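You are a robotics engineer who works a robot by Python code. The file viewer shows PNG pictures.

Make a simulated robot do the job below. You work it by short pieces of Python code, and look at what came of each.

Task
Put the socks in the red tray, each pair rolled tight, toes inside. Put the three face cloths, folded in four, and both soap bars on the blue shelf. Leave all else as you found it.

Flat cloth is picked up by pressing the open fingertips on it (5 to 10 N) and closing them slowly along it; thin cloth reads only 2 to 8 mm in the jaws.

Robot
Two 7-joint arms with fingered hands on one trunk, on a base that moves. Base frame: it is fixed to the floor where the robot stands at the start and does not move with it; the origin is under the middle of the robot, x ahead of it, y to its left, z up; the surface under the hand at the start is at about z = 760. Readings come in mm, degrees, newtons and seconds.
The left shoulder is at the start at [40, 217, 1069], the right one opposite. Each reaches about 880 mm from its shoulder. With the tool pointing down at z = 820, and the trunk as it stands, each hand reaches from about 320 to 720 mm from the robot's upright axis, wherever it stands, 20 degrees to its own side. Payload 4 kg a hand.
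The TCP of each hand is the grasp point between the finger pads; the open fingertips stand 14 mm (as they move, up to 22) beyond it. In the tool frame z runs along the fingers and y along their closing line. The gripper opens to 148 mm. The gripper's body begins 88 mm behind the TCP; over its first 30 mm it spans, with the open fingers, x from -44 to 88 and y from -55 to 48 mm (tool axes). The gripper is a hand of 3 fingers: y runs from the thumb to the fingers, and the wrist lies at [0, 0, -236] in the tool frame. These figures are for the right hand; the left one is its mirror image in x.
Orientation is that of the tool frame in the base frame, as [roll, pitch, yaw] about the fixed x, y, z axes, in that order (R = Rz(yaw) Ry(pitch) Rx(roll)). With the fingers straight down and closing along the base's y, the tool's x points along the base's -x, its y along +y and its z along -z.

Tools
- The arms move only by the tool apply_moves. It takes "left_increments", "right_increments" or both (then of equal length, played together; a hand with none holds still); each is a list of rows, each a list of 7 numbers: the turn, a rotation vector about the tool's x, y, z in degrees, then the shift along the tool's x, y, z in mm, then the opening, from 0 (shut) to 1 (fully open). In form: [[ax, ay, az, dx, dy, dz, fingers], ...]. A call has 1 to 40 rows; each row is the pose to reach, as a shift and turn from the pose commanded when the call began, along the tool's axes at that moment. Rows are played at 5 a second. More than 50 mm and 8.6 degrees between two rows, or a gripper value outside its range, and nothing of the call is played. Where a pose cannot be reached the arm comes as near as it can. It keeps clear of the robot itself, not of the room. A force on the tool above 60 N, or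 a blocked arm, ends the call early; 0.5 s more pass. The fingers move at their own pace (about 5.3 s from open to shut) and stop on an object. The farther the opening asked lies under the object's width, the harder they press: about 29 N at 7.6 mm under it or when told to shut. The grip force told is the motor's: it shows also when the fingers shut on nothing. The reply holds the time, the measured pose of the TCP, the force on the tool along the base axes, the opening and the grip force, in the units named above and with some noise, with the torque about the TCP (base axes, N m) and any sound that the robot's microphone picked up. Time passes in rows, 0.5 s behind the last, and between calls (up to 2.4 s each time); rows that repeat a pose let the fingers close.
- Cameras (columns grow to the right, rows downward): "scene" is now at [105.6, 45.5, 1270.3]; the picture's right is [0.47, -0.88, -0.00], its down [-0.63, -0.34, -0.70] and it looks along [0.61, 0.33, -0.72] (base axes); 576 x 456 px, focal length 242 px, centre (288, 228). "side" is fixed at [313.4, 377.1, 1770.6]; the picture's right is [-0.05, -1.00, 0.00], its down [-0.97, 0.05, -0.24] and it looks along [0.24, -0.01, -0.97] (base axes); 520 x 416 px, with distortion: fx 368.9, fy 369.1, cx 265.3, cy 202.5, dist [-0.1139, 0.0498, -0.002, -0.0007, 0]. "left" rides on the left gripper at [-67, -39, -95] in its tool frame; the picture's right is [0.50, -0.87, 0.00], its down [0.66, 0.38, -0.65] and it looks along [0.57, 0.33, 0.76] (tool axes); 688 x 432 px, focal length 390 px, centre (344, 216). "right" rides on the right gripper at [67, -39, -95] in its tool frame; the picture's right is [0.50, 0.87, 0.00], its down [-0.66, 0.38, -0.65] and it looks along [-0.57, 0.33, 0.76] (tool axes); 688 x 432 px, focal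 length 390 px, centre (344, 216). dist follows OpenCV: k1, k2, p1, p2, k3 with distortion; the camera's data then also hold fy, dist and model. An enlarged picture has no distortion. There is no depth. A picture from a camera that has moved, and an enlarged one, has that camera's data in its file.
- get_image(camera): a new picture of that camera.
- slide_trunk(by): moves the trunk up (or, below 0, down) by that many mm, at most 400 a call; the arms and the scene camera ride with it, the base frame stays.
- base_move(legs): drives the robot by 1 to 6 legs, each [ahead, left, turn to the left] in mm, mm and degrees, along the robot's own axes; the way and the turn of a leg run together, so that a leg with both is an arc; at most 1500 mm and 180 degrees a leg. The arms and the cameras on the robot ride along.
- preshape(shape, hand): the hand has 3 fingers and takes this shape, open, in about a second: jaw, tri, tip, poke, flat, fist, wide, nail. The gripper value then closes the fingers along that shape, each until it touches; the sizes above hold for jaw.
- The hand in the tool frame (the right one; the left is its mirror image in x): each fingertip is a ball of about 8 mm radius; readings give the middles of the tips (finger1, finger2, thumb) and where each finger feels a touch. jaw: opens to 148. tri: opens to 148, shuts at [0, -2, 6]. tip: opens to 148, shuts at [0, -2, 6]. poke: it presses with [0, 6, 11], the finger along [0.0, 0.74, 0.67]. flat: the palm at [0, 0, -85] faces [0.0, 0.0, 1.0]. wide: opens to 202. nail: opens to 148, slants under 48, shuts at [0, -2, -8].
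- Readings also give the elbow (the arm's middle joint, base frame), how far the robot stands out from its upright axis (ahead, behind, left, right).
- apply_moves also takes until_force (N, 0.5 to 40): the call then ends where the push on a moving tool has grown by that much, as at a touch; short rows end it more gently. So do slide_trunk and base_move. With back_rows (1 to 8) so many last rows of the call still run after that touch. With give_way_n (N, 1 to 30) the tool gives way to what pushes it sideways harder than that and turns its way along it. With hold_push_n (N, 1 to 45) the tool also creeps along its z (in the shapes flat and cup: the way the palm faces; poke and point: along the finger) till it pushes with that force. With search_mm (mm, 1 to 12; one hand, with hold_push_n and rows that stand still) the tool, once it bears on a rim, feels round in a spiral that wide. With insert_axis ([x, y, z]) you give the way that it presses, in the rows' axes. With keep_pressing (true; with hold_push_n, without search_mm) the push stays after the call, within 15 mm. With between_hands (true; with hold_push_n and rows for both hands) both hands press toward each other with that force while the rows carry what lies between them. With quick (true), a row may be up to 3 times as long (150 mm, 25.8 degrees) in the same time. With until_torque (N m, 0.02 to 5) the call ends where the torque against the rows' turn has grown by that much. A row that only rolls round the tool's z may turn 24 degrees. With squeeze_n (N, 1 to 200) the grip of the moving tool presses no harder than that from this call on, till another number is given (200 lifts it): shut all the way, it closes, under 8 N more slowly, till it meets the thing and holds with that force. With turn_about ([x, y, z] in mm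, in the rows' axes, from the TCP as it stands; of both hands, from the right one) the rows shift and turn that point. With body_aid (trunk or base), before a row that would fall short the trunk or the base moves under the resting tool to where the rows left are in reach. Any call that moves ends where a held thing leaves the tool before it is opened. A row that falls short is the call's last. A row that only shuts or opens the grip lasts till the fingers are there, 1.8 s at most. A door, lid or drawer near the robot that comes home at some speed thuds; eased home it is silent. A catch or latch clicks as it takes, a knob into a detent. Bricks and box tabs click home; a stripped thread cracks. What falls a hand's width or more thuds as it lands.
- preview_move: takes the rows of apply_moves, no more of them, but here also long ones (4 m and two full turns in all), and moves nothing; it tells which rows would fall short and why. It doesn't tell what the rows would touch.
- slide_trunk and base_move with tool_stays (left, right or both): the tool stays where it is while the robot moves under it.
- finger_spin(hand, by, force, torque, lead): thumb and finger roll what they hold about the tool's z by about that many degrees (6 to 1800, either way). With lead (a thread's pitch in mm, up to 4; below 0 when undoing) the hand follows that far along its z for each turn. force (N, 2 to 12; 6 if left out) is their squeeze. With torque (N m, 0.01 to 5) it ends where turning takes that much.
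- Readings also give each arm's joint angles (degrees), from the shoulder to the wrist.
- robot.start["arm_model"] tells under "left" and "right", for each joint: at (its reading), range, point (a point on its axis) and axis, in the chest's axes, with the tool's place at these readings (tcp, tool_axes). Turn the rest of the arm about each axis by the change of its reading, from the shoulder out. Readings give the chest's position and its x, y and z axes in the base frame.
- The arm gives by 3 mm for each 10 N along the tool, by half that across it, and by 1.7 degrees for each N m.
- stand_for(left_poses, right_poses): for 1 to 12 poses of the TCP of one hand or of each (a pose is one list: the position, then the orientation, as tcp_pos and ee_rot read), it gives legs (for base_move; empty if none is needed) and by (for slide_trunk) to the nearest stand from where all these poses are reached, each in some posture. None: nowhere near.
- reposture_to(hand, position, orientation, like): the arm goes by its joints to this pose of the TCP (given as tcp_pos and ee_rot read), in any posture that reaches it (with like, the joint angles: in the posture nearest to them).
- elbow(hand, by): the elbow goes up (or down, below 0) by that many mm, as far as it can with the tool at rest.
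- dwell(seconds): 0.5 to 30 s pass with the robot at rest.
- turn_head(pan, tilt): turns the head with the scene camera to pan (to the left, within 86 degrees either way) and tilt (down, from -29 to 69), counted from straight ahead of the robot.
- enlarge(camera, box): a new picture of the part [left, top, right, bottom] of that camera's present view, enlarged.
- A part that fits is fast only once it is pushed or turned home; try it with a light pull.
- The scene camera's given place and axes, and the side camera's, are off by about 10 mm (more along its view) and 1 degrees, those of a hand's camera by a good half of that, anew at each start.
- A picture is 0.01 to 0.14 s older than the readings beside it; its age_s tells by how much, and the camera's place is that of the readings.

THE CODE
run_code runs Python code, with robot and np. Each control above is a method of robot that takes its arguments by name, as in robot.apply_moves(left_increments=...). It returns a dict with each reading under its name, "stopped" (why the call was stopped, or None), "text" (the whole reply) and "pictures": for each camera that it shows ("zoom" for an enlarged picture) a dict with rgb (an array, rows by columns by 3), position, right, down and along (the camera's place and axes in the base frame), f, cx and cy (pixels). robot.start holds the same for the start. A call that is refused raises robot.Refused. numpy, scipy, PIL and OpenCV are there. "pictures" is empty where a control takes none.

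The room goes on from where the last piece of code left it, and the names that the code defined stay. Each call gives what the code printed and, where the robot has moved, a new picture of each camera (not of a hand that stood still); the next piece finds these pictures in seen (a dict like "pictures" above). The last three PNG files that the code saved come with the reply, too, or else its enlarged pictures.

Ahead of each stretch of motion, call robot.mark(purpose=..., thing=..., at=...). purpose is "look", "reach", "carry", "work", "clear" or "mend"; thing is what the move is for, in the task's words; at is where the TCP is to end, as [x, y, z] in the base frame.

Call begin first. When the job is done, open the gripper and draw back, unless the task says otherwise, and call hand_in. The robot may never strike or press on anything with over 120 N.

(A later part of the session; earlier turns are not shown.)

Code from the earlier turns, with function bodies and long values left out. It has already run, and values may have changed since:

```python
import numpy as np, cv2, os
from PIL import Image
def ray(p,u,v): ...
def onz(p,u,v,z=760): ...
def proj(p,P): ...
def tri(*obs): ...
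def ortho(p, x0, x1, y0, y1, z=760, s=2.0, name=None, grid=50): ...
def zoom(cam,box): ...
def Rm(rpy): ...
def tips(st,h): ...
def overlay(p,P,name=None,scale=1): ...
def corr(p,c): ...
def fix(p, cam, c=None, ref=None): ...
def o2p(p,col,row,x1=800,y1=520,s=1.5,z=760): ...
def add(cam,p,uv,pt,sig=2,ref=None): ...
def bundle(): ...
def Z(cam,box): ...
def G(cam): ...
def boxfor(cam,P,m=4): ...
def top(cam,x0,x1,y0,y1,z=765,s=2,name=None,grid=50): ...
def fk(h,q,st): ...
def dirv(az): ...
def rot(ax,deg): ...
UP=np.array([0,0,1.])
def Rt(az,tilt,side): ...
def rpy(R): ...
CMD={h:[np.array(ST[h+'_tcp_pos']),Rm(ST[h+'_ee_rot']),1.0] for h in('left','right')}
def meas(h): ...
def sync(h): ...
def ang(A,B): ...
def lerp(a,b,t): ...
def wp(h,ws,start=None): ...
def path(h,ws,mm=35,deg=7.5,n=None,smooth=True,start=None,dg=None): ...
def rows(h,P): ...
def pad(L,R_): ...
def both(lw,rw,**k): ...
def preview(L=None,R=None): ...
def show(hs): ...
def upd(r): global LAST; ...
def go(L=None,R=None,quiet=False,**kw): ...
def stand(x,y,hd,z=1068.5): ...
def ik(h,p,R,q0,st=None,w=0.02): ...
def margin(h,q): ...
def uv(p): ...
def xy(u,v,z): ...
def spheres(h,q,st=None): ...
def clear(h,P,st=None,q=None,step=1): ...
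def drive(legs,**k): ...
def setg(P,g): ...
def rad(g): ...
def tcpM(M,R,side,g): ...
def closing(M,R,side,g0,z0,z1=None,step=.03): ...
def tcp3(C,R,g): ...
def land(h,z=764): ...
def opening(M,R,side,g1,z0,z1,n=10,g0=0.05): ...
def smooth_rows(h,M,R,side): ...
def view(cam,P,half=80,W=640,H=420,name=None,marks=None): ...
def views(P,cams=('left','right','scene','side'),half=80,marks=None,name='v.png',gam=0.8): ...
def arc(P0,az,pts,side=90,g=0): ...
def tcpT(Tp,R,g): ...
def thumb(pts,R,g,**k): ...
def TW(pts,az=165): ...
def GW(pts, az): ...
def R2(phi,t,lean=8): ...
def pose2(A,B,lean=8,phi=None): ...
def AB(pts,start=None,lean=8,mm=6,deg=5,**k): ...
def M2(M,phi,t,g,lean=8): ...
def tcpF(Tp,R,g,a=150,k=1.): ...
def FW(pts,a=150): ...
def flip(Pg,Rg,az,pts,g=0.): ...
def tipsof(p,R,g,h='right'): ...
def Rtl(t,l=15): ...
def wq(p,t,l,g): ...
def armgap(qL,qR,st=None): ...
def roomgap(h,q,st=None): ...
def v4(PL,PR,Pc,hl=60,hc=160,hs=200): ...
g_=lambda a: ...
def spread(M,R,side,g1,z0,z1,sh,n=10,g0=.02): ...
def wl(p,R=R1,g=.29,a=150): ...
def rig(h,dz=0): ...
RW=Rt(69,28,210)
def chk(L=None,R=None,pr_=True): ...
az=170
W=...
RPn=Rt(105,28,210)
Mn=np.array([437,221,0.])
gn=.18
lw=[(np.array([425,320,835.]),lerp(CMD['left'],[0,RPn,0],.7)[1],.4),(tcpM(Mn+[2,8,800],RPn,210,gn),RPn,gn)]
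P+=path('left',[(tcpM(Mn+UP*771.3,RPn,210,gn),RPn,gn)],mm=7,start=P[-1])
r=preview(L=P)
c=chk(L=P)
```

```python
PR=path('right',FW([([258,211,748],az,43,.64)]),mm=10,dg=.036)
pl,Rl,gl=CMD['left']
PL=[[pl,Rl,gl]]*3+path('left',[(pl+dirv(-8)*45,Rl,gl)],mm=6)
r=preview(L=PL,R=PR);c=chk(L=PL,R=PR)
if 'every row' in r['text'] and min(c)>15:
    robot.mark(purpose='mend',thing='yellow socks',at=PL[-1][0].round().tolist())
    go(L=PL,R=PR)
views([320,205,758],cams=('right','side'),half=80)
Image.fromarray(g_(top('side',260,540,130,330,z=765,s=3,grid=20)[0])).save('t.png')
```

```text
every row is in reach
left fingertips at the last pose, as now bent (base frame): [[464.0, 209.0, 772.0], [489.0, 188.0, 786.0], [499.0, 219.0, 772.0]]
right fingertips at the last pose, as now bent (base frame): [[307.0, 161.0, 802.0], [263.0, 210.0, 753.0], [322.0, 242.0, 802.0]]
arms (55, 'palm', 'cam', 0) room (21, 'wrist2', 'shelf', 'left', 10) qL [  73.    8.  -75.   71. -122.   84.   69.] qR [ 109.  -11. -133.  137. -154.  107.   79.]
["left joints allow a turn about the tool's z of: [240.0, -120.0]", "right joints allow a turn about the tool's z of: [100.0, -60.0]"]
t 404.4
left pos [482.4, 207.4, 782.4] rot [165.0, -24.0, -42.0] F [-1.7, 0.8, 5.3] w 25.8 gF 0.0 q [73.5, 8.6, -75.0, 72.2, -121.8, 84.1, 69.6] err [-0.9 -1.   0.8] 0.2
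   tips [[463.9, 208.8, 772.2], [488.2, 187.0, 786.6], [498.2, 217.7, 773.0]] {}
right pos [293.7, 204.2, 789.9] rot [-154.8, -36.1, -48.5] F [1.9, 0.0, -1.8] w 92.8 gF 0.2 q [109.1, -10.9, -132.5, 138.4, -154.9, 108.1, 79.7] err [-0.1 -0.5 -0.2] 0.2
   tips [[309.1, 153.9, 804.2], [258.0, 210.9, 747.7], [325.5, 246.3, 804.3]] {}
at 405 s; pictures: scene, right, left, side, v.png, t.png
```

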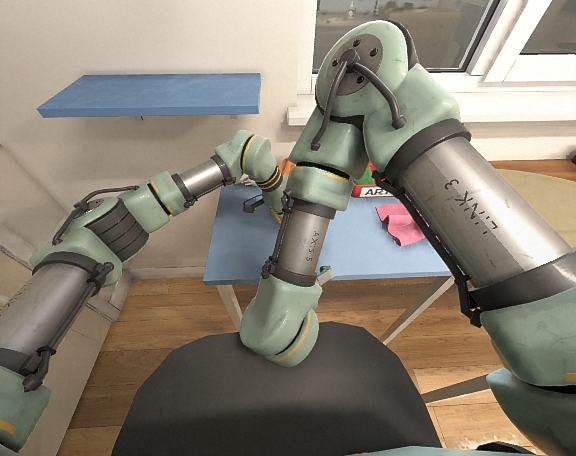

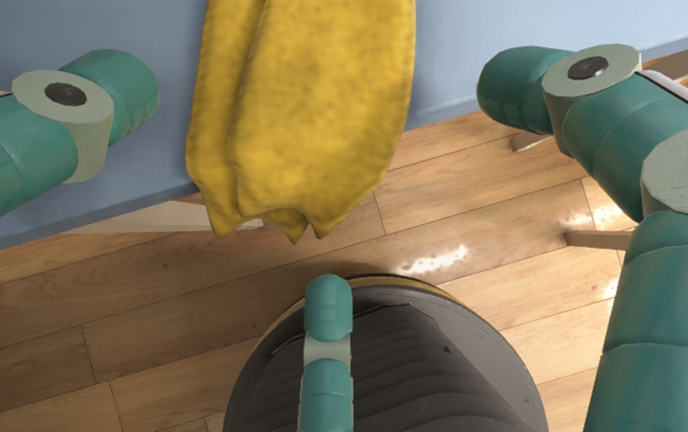

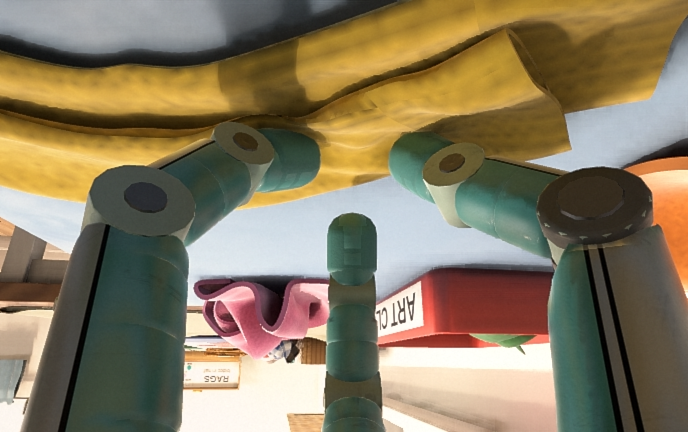

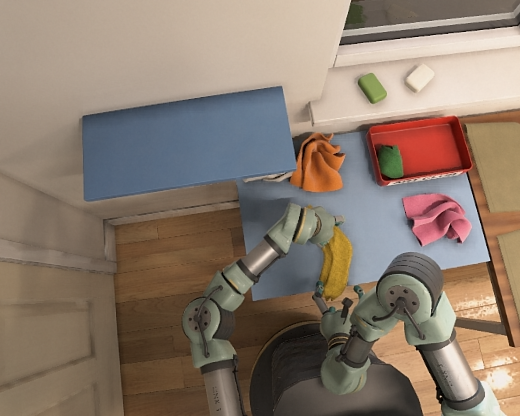

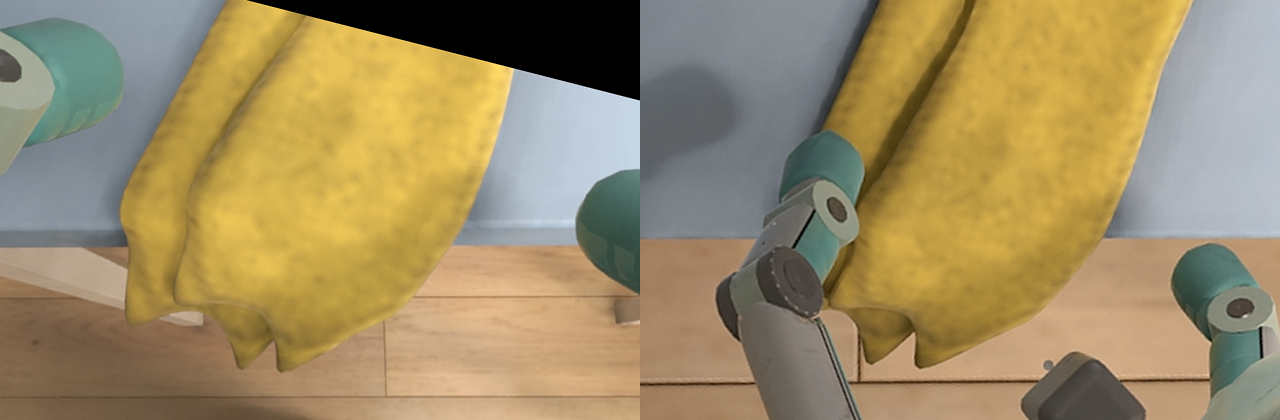

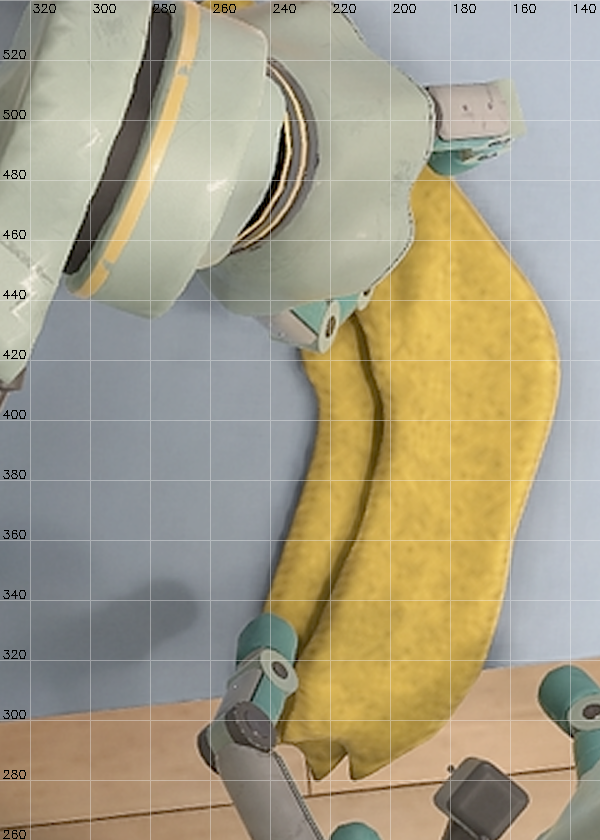

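```python
pl,Rl,gl=CMD['left']
p1=pl+dirv(180)*13
PL=path('left',[(p1,Rl,gl)],mm=4.5)
PL+=path('left',[(p1+UP*22,Rl,gl+.04)],mm=11,start=PL[-1])
PL+=path('left',[(np.array([440,290,835.]),lerp([0,Rl,0],[0,RW,0],.4)[1],.5),(np.array([372,440,845.]),rot(UP,-4)@RW,.9)],mm=22,deg=6,dg=.04,start=PL[-1])
r=preview(L=PL);c=chk(L=PL)
if 'every row' in r['text'] and min(c)>15:
    robot.mark(purpose='mend',thing='yellow socks',at=p1.round().tolist())
    go(L=PL[:3],quiet=True)
    robot.mark(purpose='clear',thing='yellow socks',at=PL[-1][0].round().tolist())
    go(L=PL[3:])
views([305,215,758],half=70)
Image.fromarray(g_(top('side',260,540,130,330,z=762,s=3,grid=20)[0])).save('t.png')
```

```text
every row is in reach
left fingertips at the last pose, as now bent (base frame): [[358.0, 453.0, 835.0], [363.0, 420.0, 850.0], [391.0, 438.0, 835.0]]
arms (105, 'palm', 'cam', 4) room (25, 'wrist2', 'shelf', 'left', 0) qL [  83.   38.  -82.   84. -102.  107.    6.] qR [ 109.  -11. -132.  138. -155.  108.   80.]
["left joints allow a turn about the tool's z of: [180.0, -170.0]"]
t 410.2
left pos [371.4, 438.8, 844.8] rot [165.2, -23.9, -81.6] F [-0.4, 0.0, 0.6] w 131.7 gF 0.0 q [84.1, 38.7, -82.3, 85.4, -101.6, 106.3, 8.2] err [-0.6 -1.2 -0.2] 0.3
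   tips [[325.5, 493.4, 821.0], [342.9, 375.9, 874.5], [442.4, 439.7, 821.5]] {}
at 410 s; pictures: scene, left, side, v.png, t.png
```

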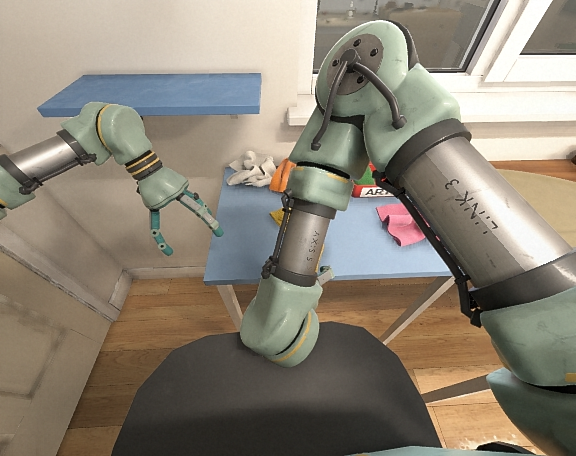

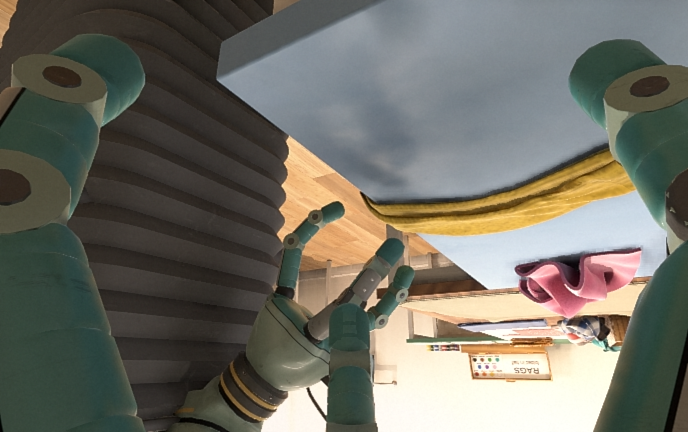

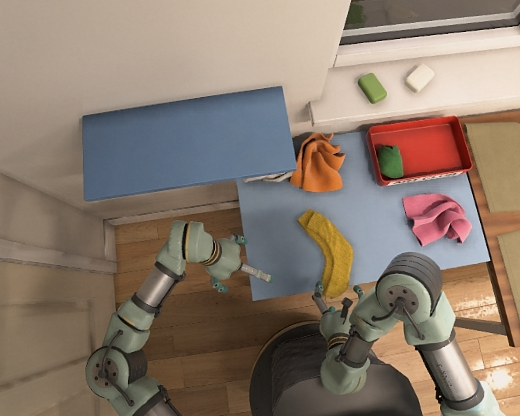

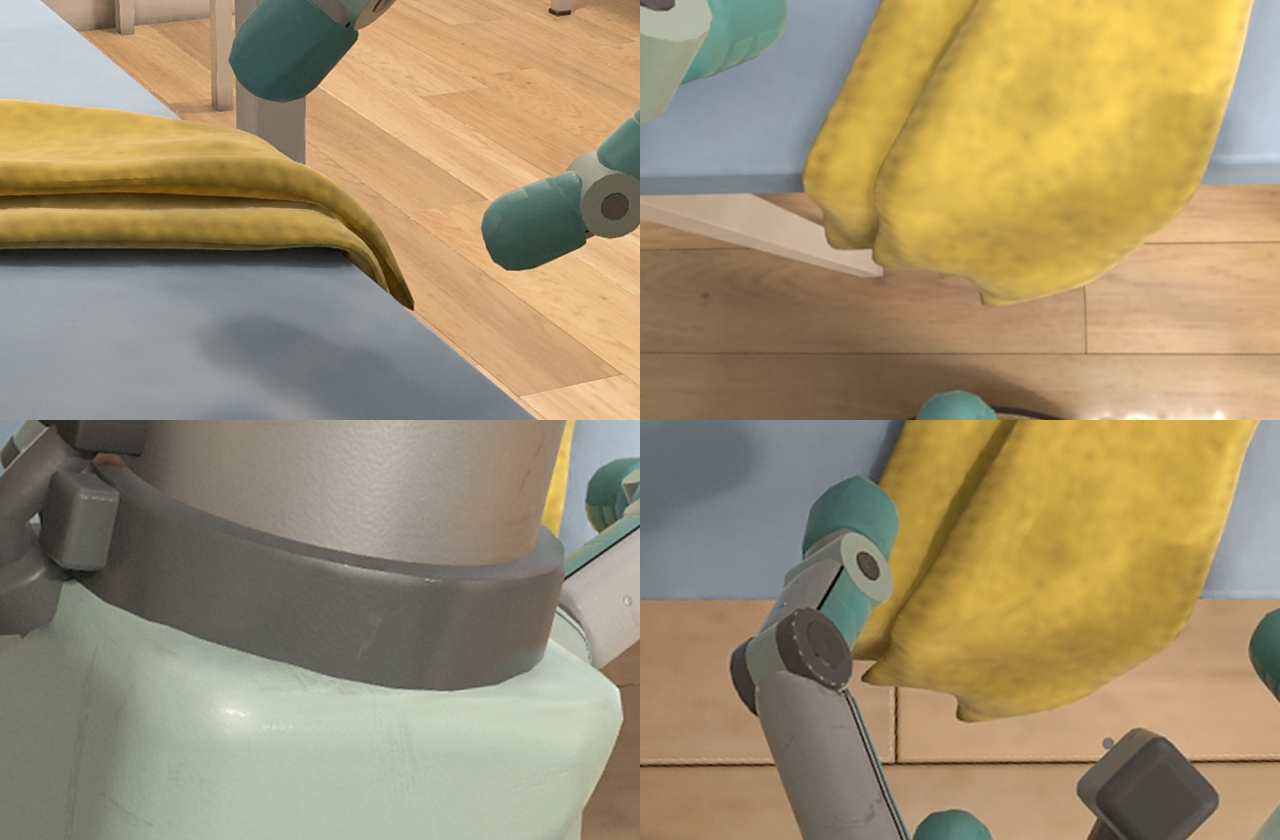

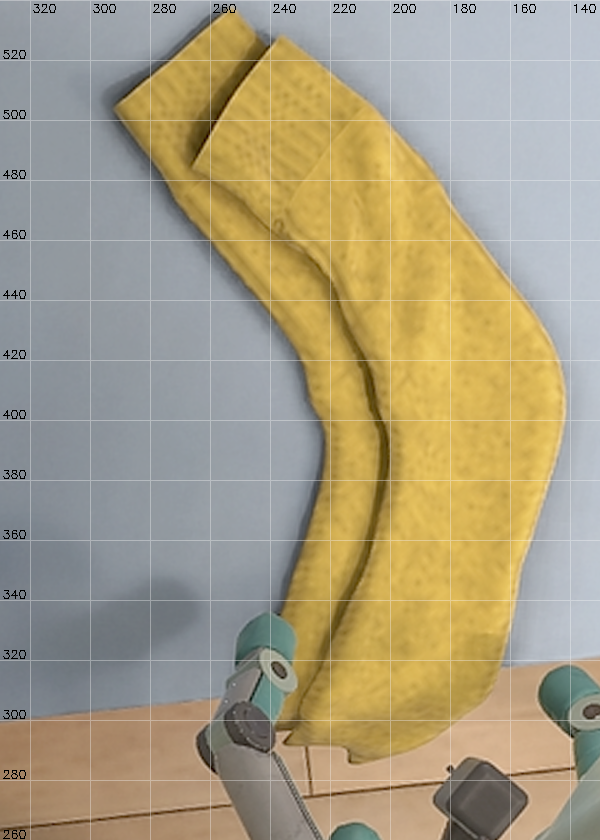

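```python
az=164
W=FW([([260,226,726],az,43,.76),([274,231,712],az,43,.84),([308,226,712],az,43,.84)])
P=path('right',W,mm=11,deg=5,dg=.036)
W=FW([([307,226,729],az,43,.76),([300,226,742],az,43,.66),([297,225,755],az,43,.56),([297,224,764],az,43,.46)])
P+=path('right',W,mm=7,deg=5,dg=.036,start=P[-1])
r=preview(R=P);c=chk(R=P)
if 'every row' in r['text']:
    robot.mark(purpose='reach',thing='yellow socks',at=P[-1][0].round().tolist())
    go(R=P)
views([305,218,768],half=70)
```

```text
every row is in reach
right fingertips at the last pose, as now bent (base frame): [[332.0, 165.0, 811.0], [287.0, 227.0, 755.0], [359.0, 256.0, 811.0]]
arms (151, 'palm', 'wrist2', 8) room (38, 'palm', 'table', 'right', 8) qL [  84.   39.  -82.   85. -102.  106.    8.] qR [ 110.   -8. -130.  130. -148.  105.   74.]
["right joints allow a turn about the tool's z of: [110.0, -80.0]"]
t 414.7
right pos [322.5, 217.0, 797.1] rot [-155.1, -36.3, -54.0] F [1.5, -0.7, -2.1] w 66.1 gF 0.1 q [109.7, -8.1, -129.8, 130.6, -148.5, 105.7, 74.3] err [-0.1  0.3  0. ] 0.3
   tips [[331.2, 179.5, 805.9], [298.3, 224.7, 764.1], [350.5, 246.0, 807.5]] {}
at 415 s; pictures: scene, right, side, v.png
```

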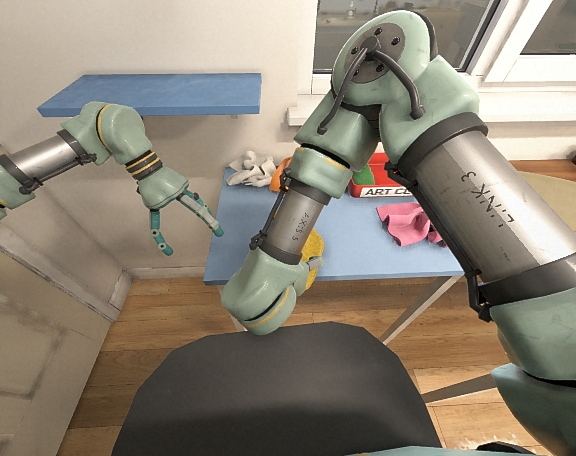

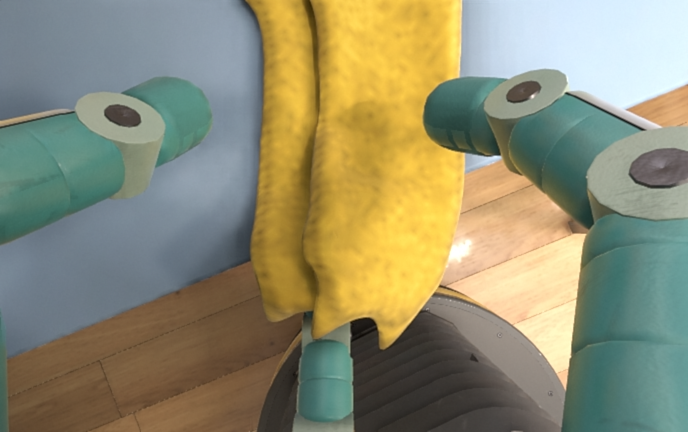

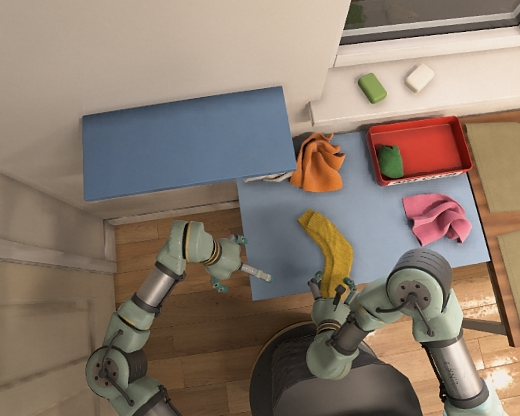

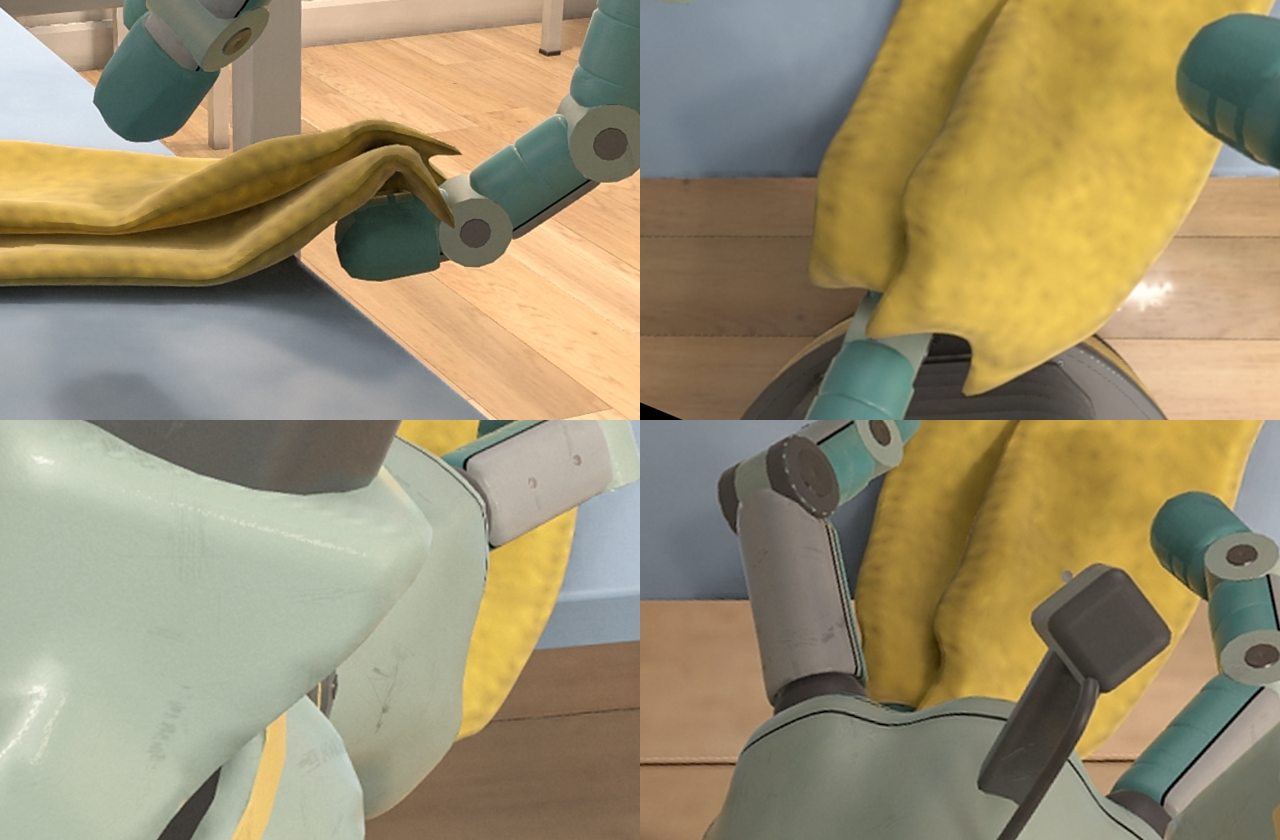

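```python
W=FW([([296,220,767],az,43,.36),([295,216,770],az,43,.22),([295,215,771],az,43,.07)])
P=path('right',W,mm=6,dg=.033)
P+=[[P[-1][0],P[-1][1],0.]]*3
robot.mark(purpose='reach',thing='yellow socks',at=P[-1][0].round().tolist())
go(R=P,squeeze_n=4)
views([308,212,775],half=70)
```

```text
['left_mean force: [-0.32, -0.07, 0.2]', 'right_mean force: [1.9, -0.17, -1.11]', "right joints allow a turn about the tool's z of: [110.0, -70.0]"]
t 418.3
right pos [300.3, 213.1, 783.9] rot [-155.2, -36.3, -54.0] F [1.9, -0.2, -1.2] w 15.4 gF 4.2 q [107.4, -11.0, -130.6, 132.8, -150.2, 108.6, 78.4] err [-0.  -0.4 -0.5] 0.3
   tips [[304.7, 201.6, 785.2], [294.4, 214.6, 773.7], [308.8, 220.8, 785.0]] {}
at 418 s; pictures: scene, right, side, v.png
```

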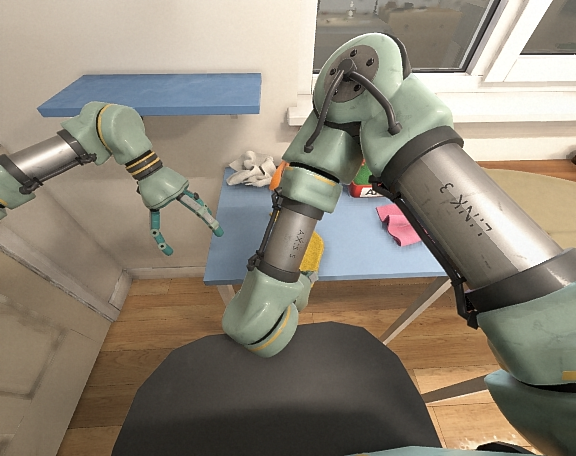

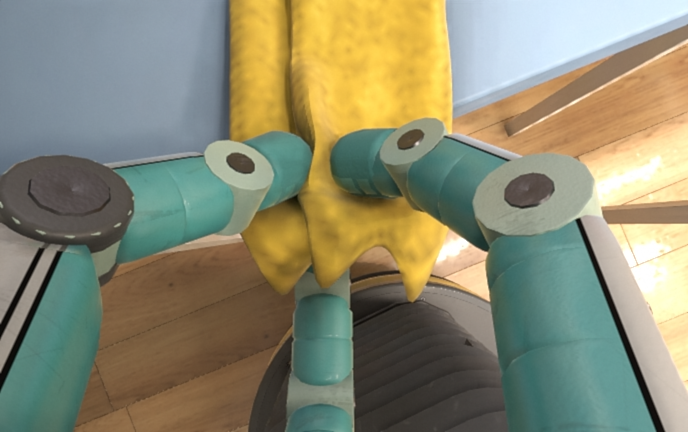

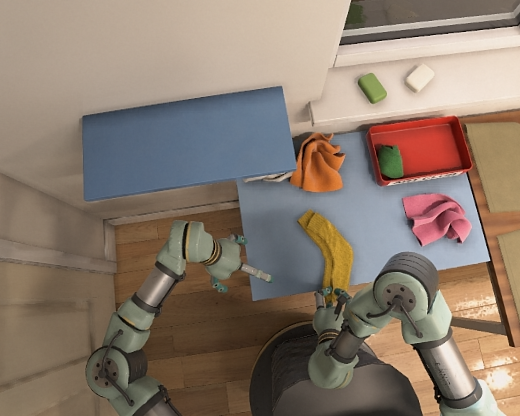

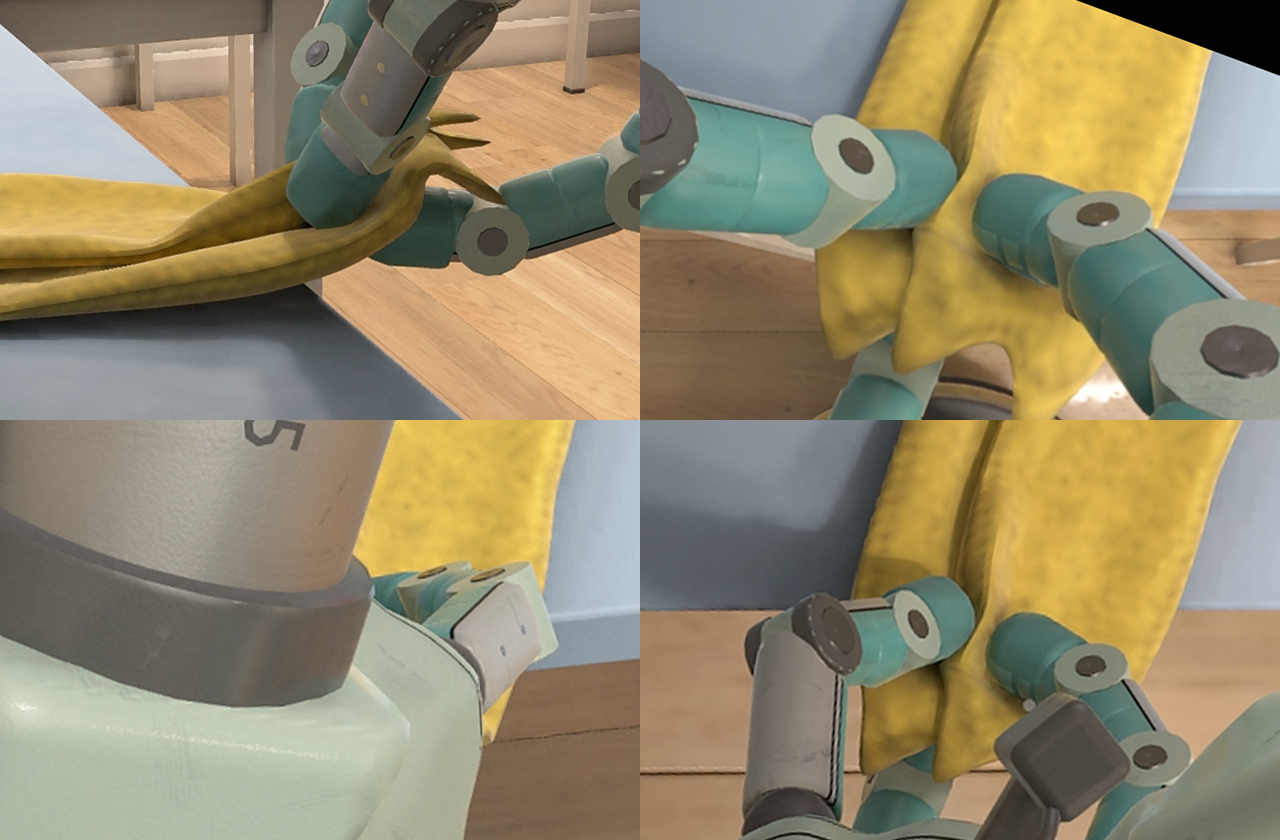

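```python
W=[([308,211,796],Rt(az,20,150),0),([319,208,801],Rt(az,-5,150),0),([333,204,798],Rt(az,-25,150),0),([346,200.5,789],Rt(az,-42,150),0)]
P=path('right',W,mm=10,deg=6.5)
r=preview(R=P)
if 'every row' in r['text']:
    robot.mark(purpose='work',thing='yellow socks',at=P[-1][0].round().tolist())
    go(R=P)
views([340,202,775],half=70)
```

```text
every row is in reach
right fingertips at the last pose, as now bent (base frame): [[344.0, 190.0, 782.0], [336.0, 204.0, 794.0], [350.0, 209.0, 782.0]]
["right joints allow a turn about the tool's z of: [210.0, -150.0]"]
t 421.7
right pos [346.2, 200.5, 788.8] rot [155.8, 35.7, -53.9] F [-1.2, 0.7, 2.7] w 15.1 gF 4.0 q [89.5, 23.9, -109.2, 77.0, -75.5, 100.0, -22.2] err [ 0.2  0.  -0.2] 0.3
   tips [[345.2, 190.1, 783.0], [335.2, 203.5, 793.4], [350.5, 209.4, 782.9]] {}
at 422 s; pictures: scene, right, side, v.png
```

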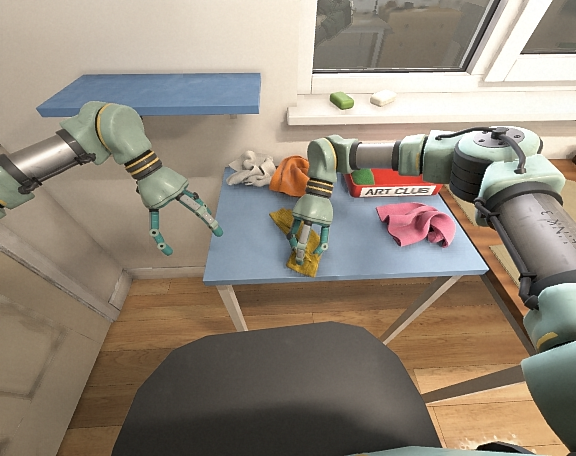

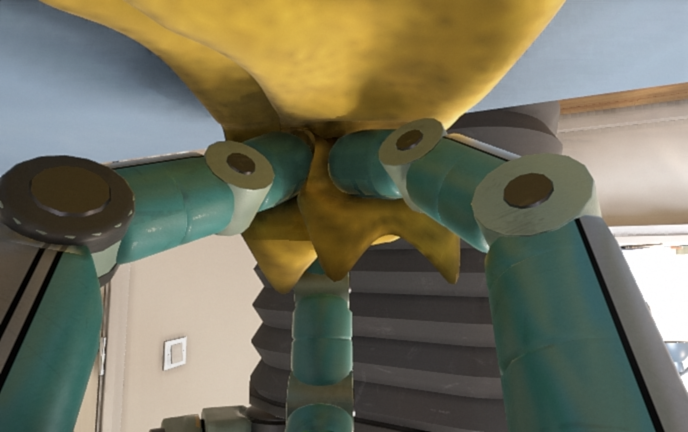

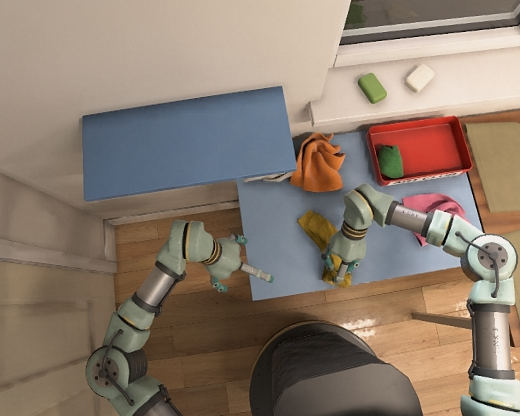

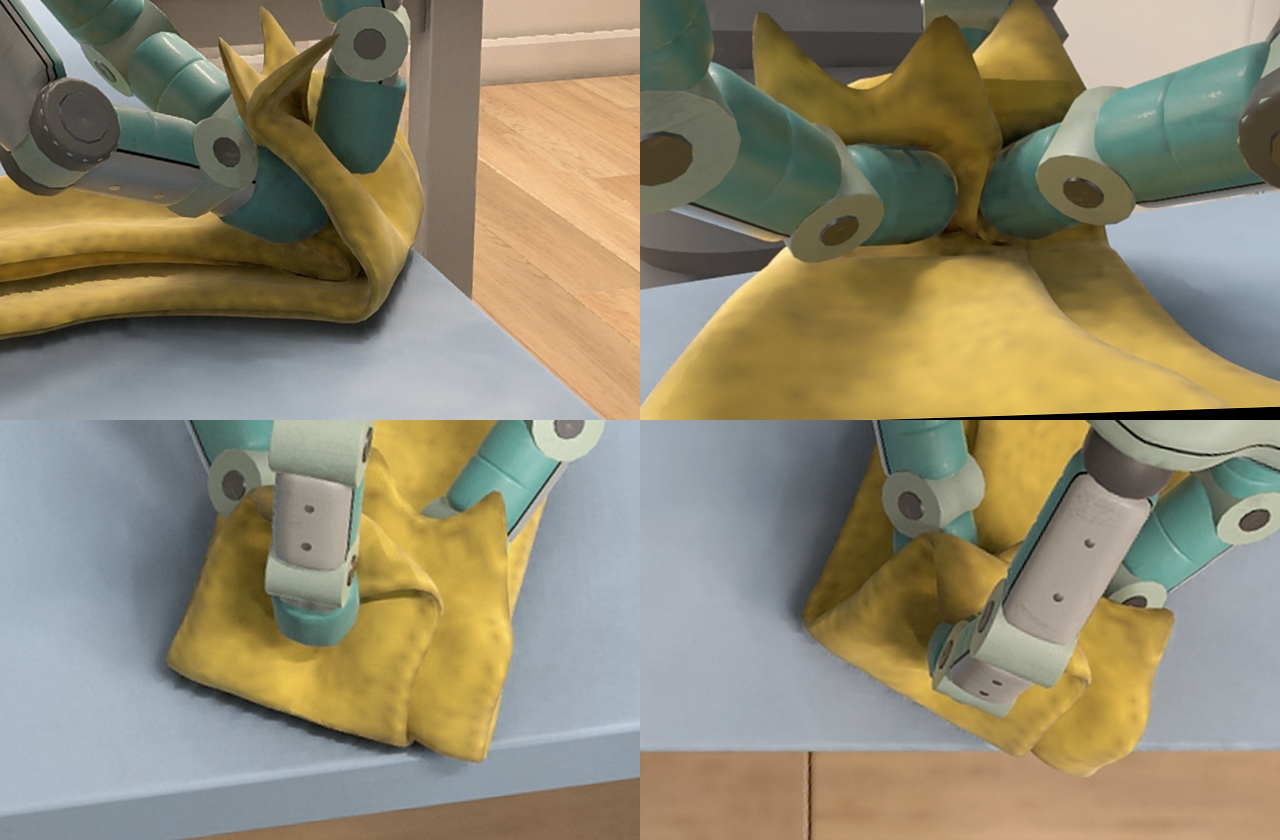

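```python
W=FW([([338,202.5,797],az,-36,.15),([341,201.5,798],az,-26,.24),([343,201,795],az,-17,.32),([343,201,787],az,-4,.37),([340,202,779],az,10,.37),([337,203,771.5],az,24,.37)])
P=path('right',W,mm=5,deg=5,dg=.036)
r=preview(R=P)
if 'every row' in r['text']:
    robot.mark(purpose='work',thing='yellow socks',at=P[-1][0].round().tolist())
    go(R=P)
views([340,202,772],half=70)
```

```text
every row is in reach
right fingertips at the last pose, as now bent (base frame): [[369.0, 183.0, 791.0], [357.0, 198.0, 783.0], [374.0, 202.0, 790.0]]
["right joints allow a turn about the tool's z of: [150.0, -240.0]"]
t 425.6
right pos [364.8, 195.1, 793.0] rot [-167.2, -20.8, -48.4] F [-0.3, -0.3, 4.1] w 53.9 gF 0.0 q [108.2, 13.2, -123.9, 123.4, -135.0, 87.1, 53.9] err [-0.9  0.3  1.6] 0.3
   tips [[373.4, 160.9, 794.3], [338.2, 202.2, 774.9], [391.0, 219.2, 794.9]] {}
at 426 s; pictures: scene, right, side, v.png
```

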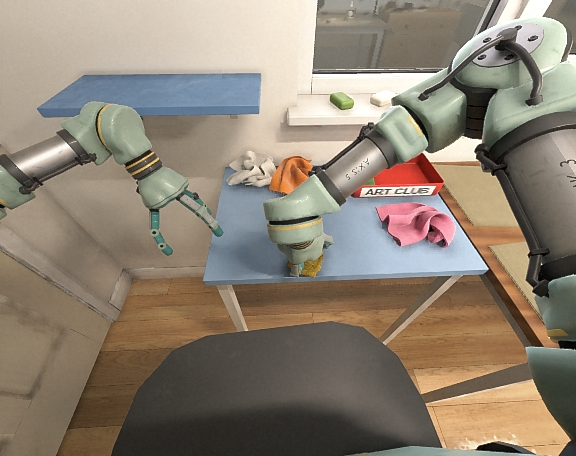

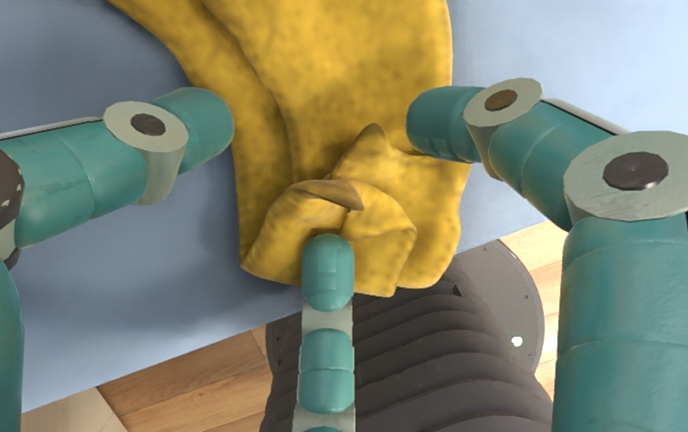

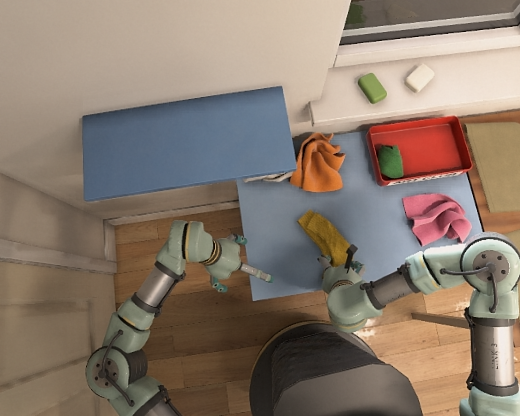

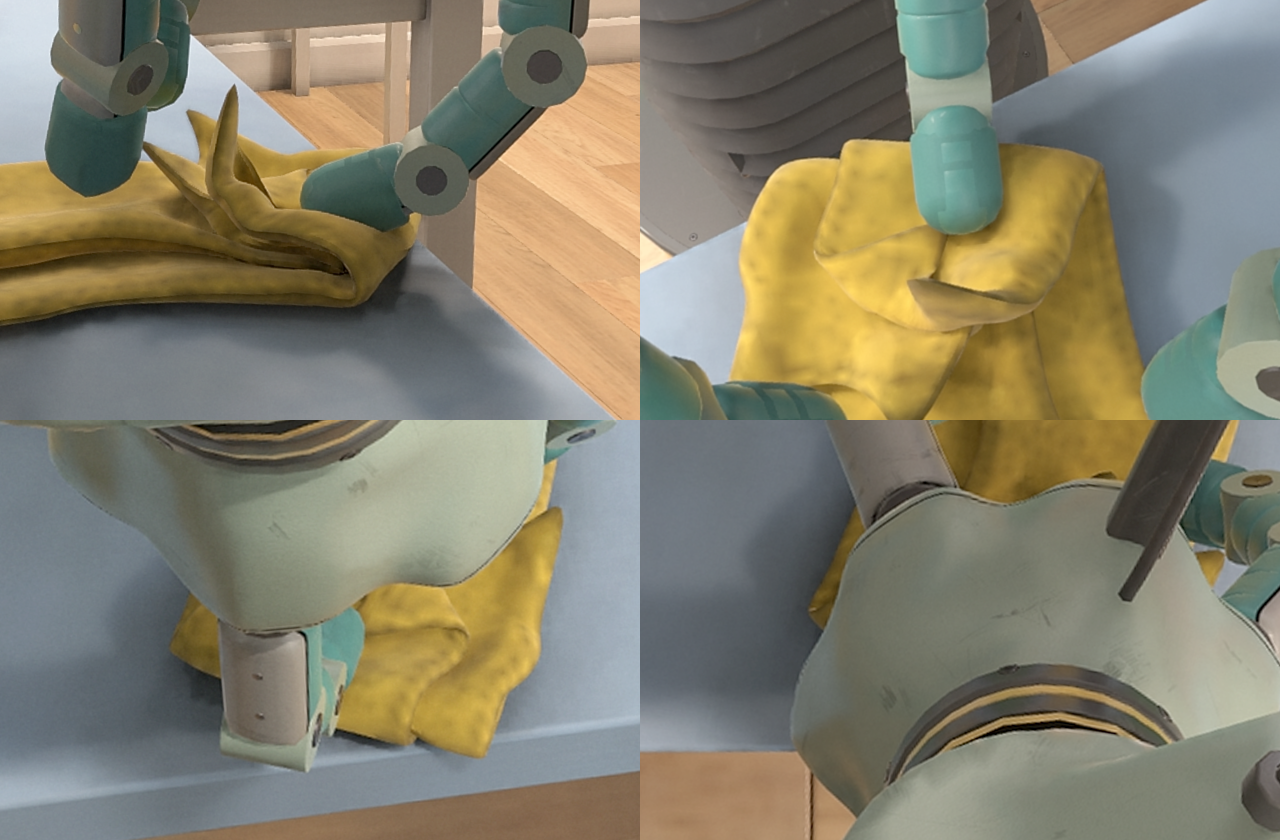

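```python
W=FW([([337,203,775],az,10,.36),([337,203,778],az,-3,.33),([337,203,783.5],az,-15,.3)])
P=path('right',W,mm=5,deg=5,dg=.036)
P+=path('right',FW([([305,208,783.5],az+3,-15,.3)]),mm=6,start=P[-1])
for w in P[::2]: print(round(w[2],2),tipsof(*w).round().tolist())
r=preview(R=P)
if 'every row' in r['text']:
    robot.mark(purpose='work',thing='yellow socks',at=P[-1][0].round().tolist())
    go(R=P)
views([320,205,772],half=70)
```

```text
0.37 [[376.0, 160.0, 790.0], [337.0, 203.0, 773.0], [393.0, 219.0, 790.0]]
0.36 [[377.0, 160.0, 784.0], [337.0, 203.0, 775.0], [394.0, 218.0, 784.0]]
0.34 [[376.0, 162.0, 777.0], [337.0, 203.0, 778.0], [392.0, 217.0, 777.0]]
0.31 [[374.0, 164.0, 773.0], [337.0, 203.0, 781.0], [388.0, 216.0, 773.0]]
0.3 [[367.0, 167.0, 772.0], [332.0, 204.0, 784.0], [381.0, 217.0, 772.0]]
0.3 [[357.0, 169.0, 772.0], [321.0, 206.0, 784.0], [370.0, 220.0, 772.0]]
0.3 [[347.0, 172.0, 772.0], [310.0, 207.0, 784.0], [359.0, 222.0, 772.0]]
every row is in reach
right fingertips at the last pose, as now bent (base frame): [[342.0, 168.0, 771.0], [302.0, 208.0, 785.0], [356.0, 227.0, 771.0]]
["right joints allow a turn about the tool's z of: [160.0, -180.0]"]
t 429.1
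right pos [335.1, 200.6, 782.1] rot [172.5, 12.9, -44.0] F [0.4, 0.4, 2.6] w 44.1 gF 0.1 q [98.3, 25.2, -112.5, 103.4, -94.1, 80.5, 10.5] err [ 0.2 -0.5  0.6] 0.2
   tips [[342.6, 171.1, 772.3], [305.5, 207.7, 784.5], [353.9, 222.6, 772.2]] {}
at 429 s; pictures: scene, right, side, v.png
```

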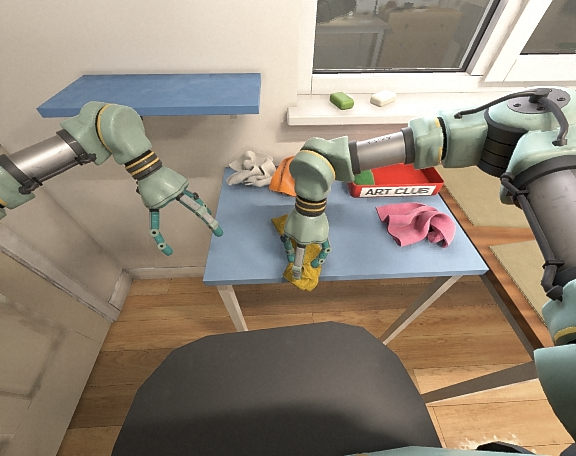

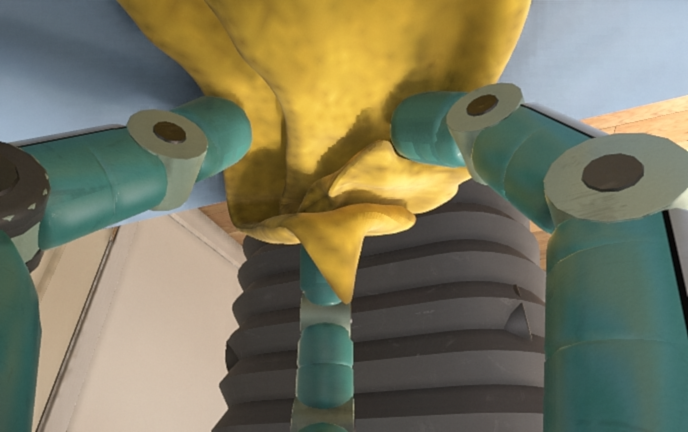

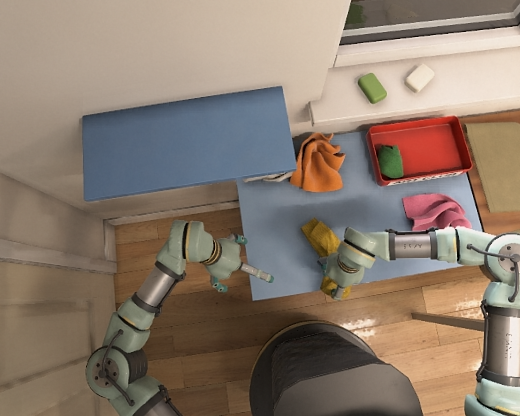

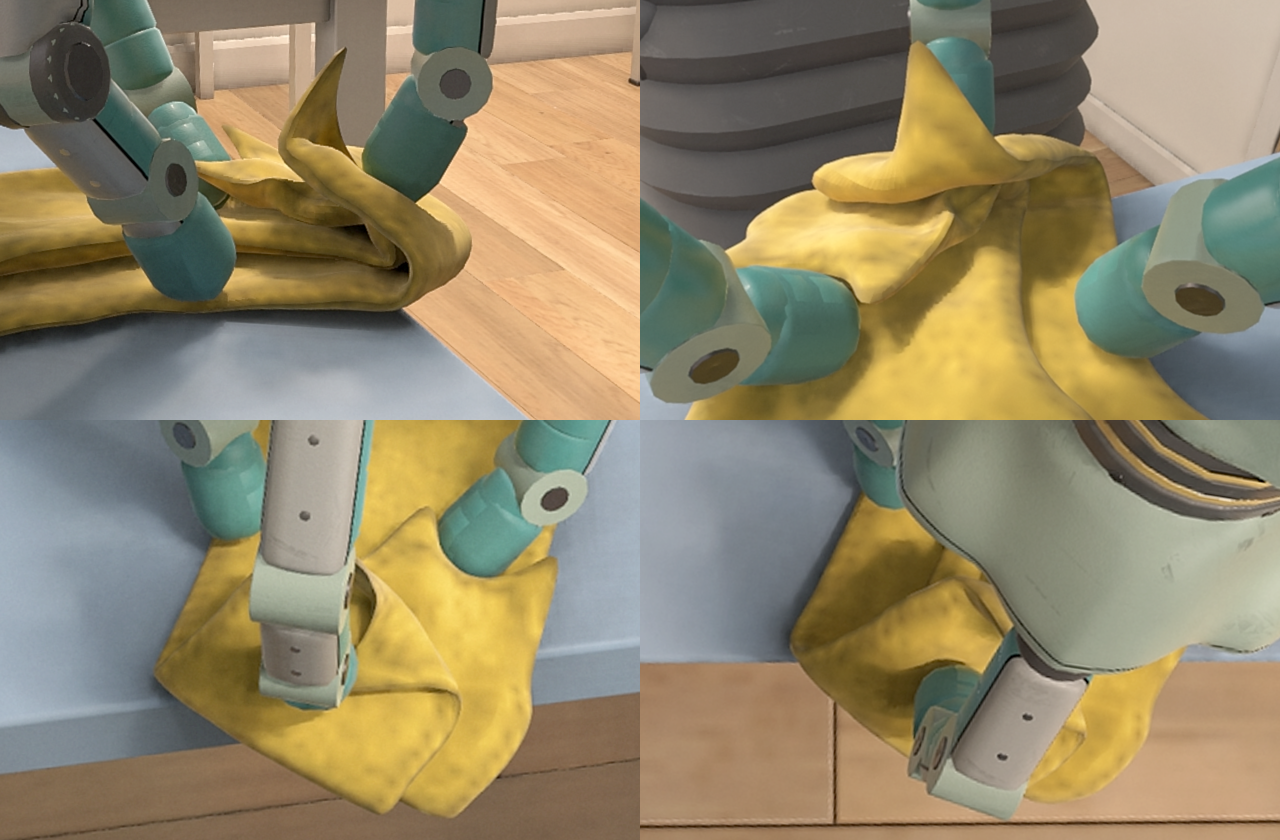

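```python
az=162
W=FW([([303,209,790],165,-8,.32),([295,212,794],164,5,.36),([282,216,792],az,20,.42)])
P=path('right',W,mm=5,deg=5,dg=.036)
robot.mark(purpose='reach',thing='yellow socks',at=P[-1][0].round().tolist())
go(R=P)
views([315,205,775],half=70)
```

```text
["right joints allow a turn about the tool's z of: [150.0, -250.0]"]
t 431.3
right pos [314.9, 205.1, 810.8] rot [-169.4, -16.9, -49.7] F [1.0, 0.7, -0.7] w 61.2 gF 0.1 q [110.7, 11.3, -119.9, 128.7, -128.2, 87.3, 60.0] err [-0.1 -0.2 -0.2] 0.4
   tips [[322.6, 167.2, 810.8], [282.9, 215.7, 792.4], [344.8, 230.5, 812.7]] {}
at 433 s; pictures: scene, right, side, v.png
```

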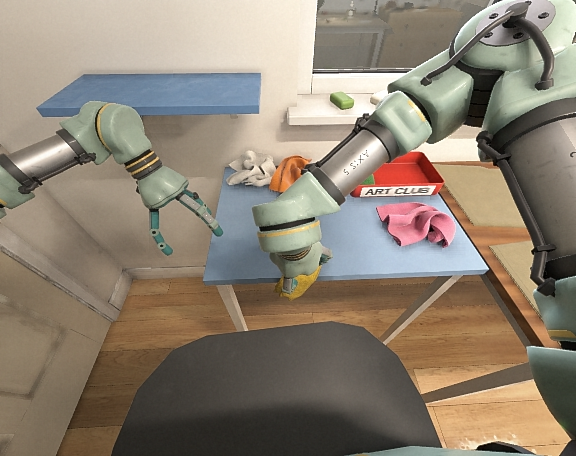

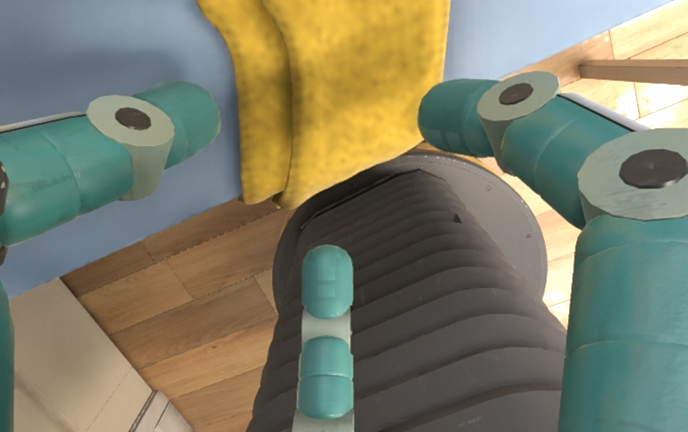

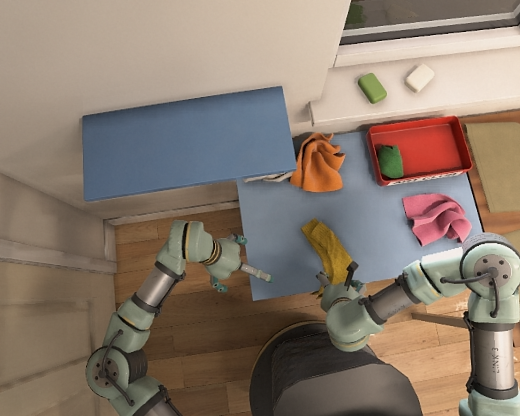

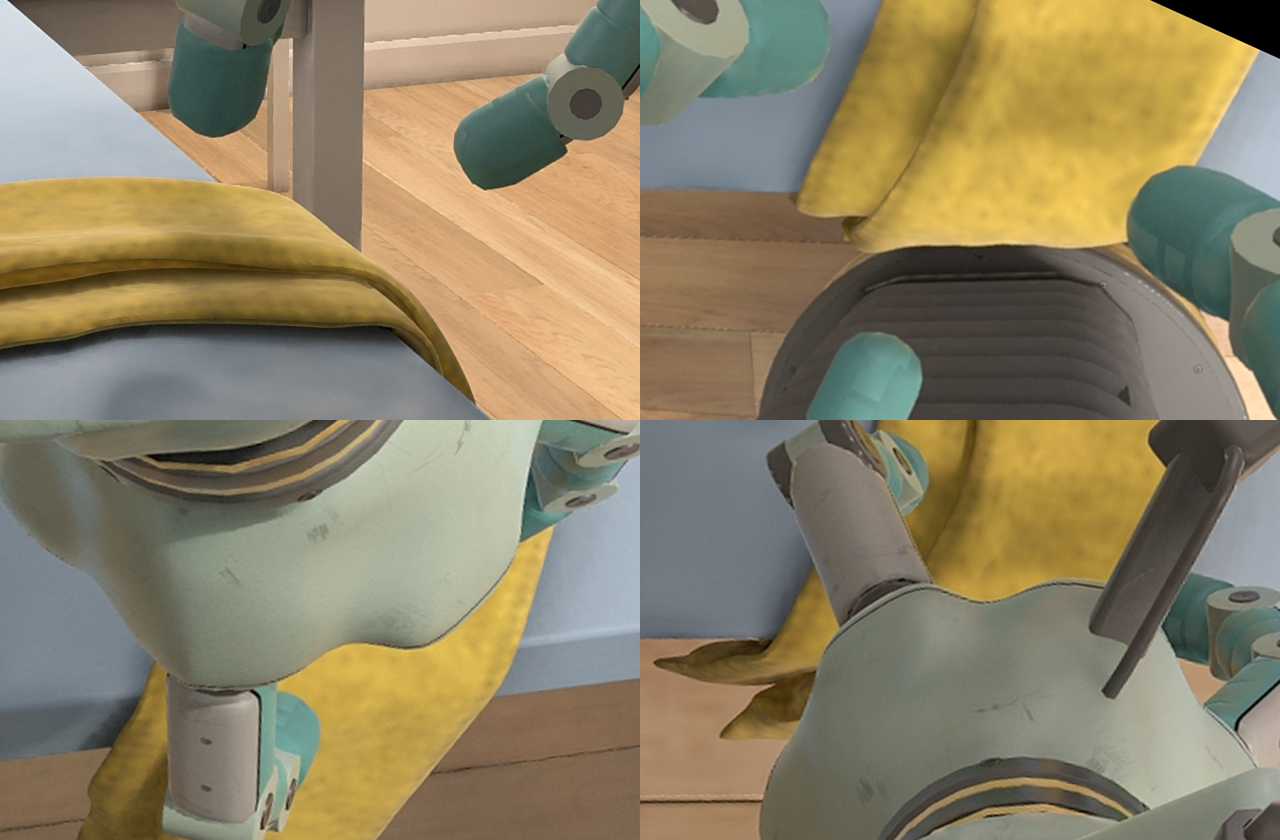

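```python
a=g_(top('side',260,540,130,330,z=765,s=3,grid=20)[0]);b=g_(top('left',260,540,130,330,z=767,s=3,grid=20)[0])
Image.fromarray(np.hstack([a,b])).save('t.png')
```

```text
at 433 s; pictures: t.png
```

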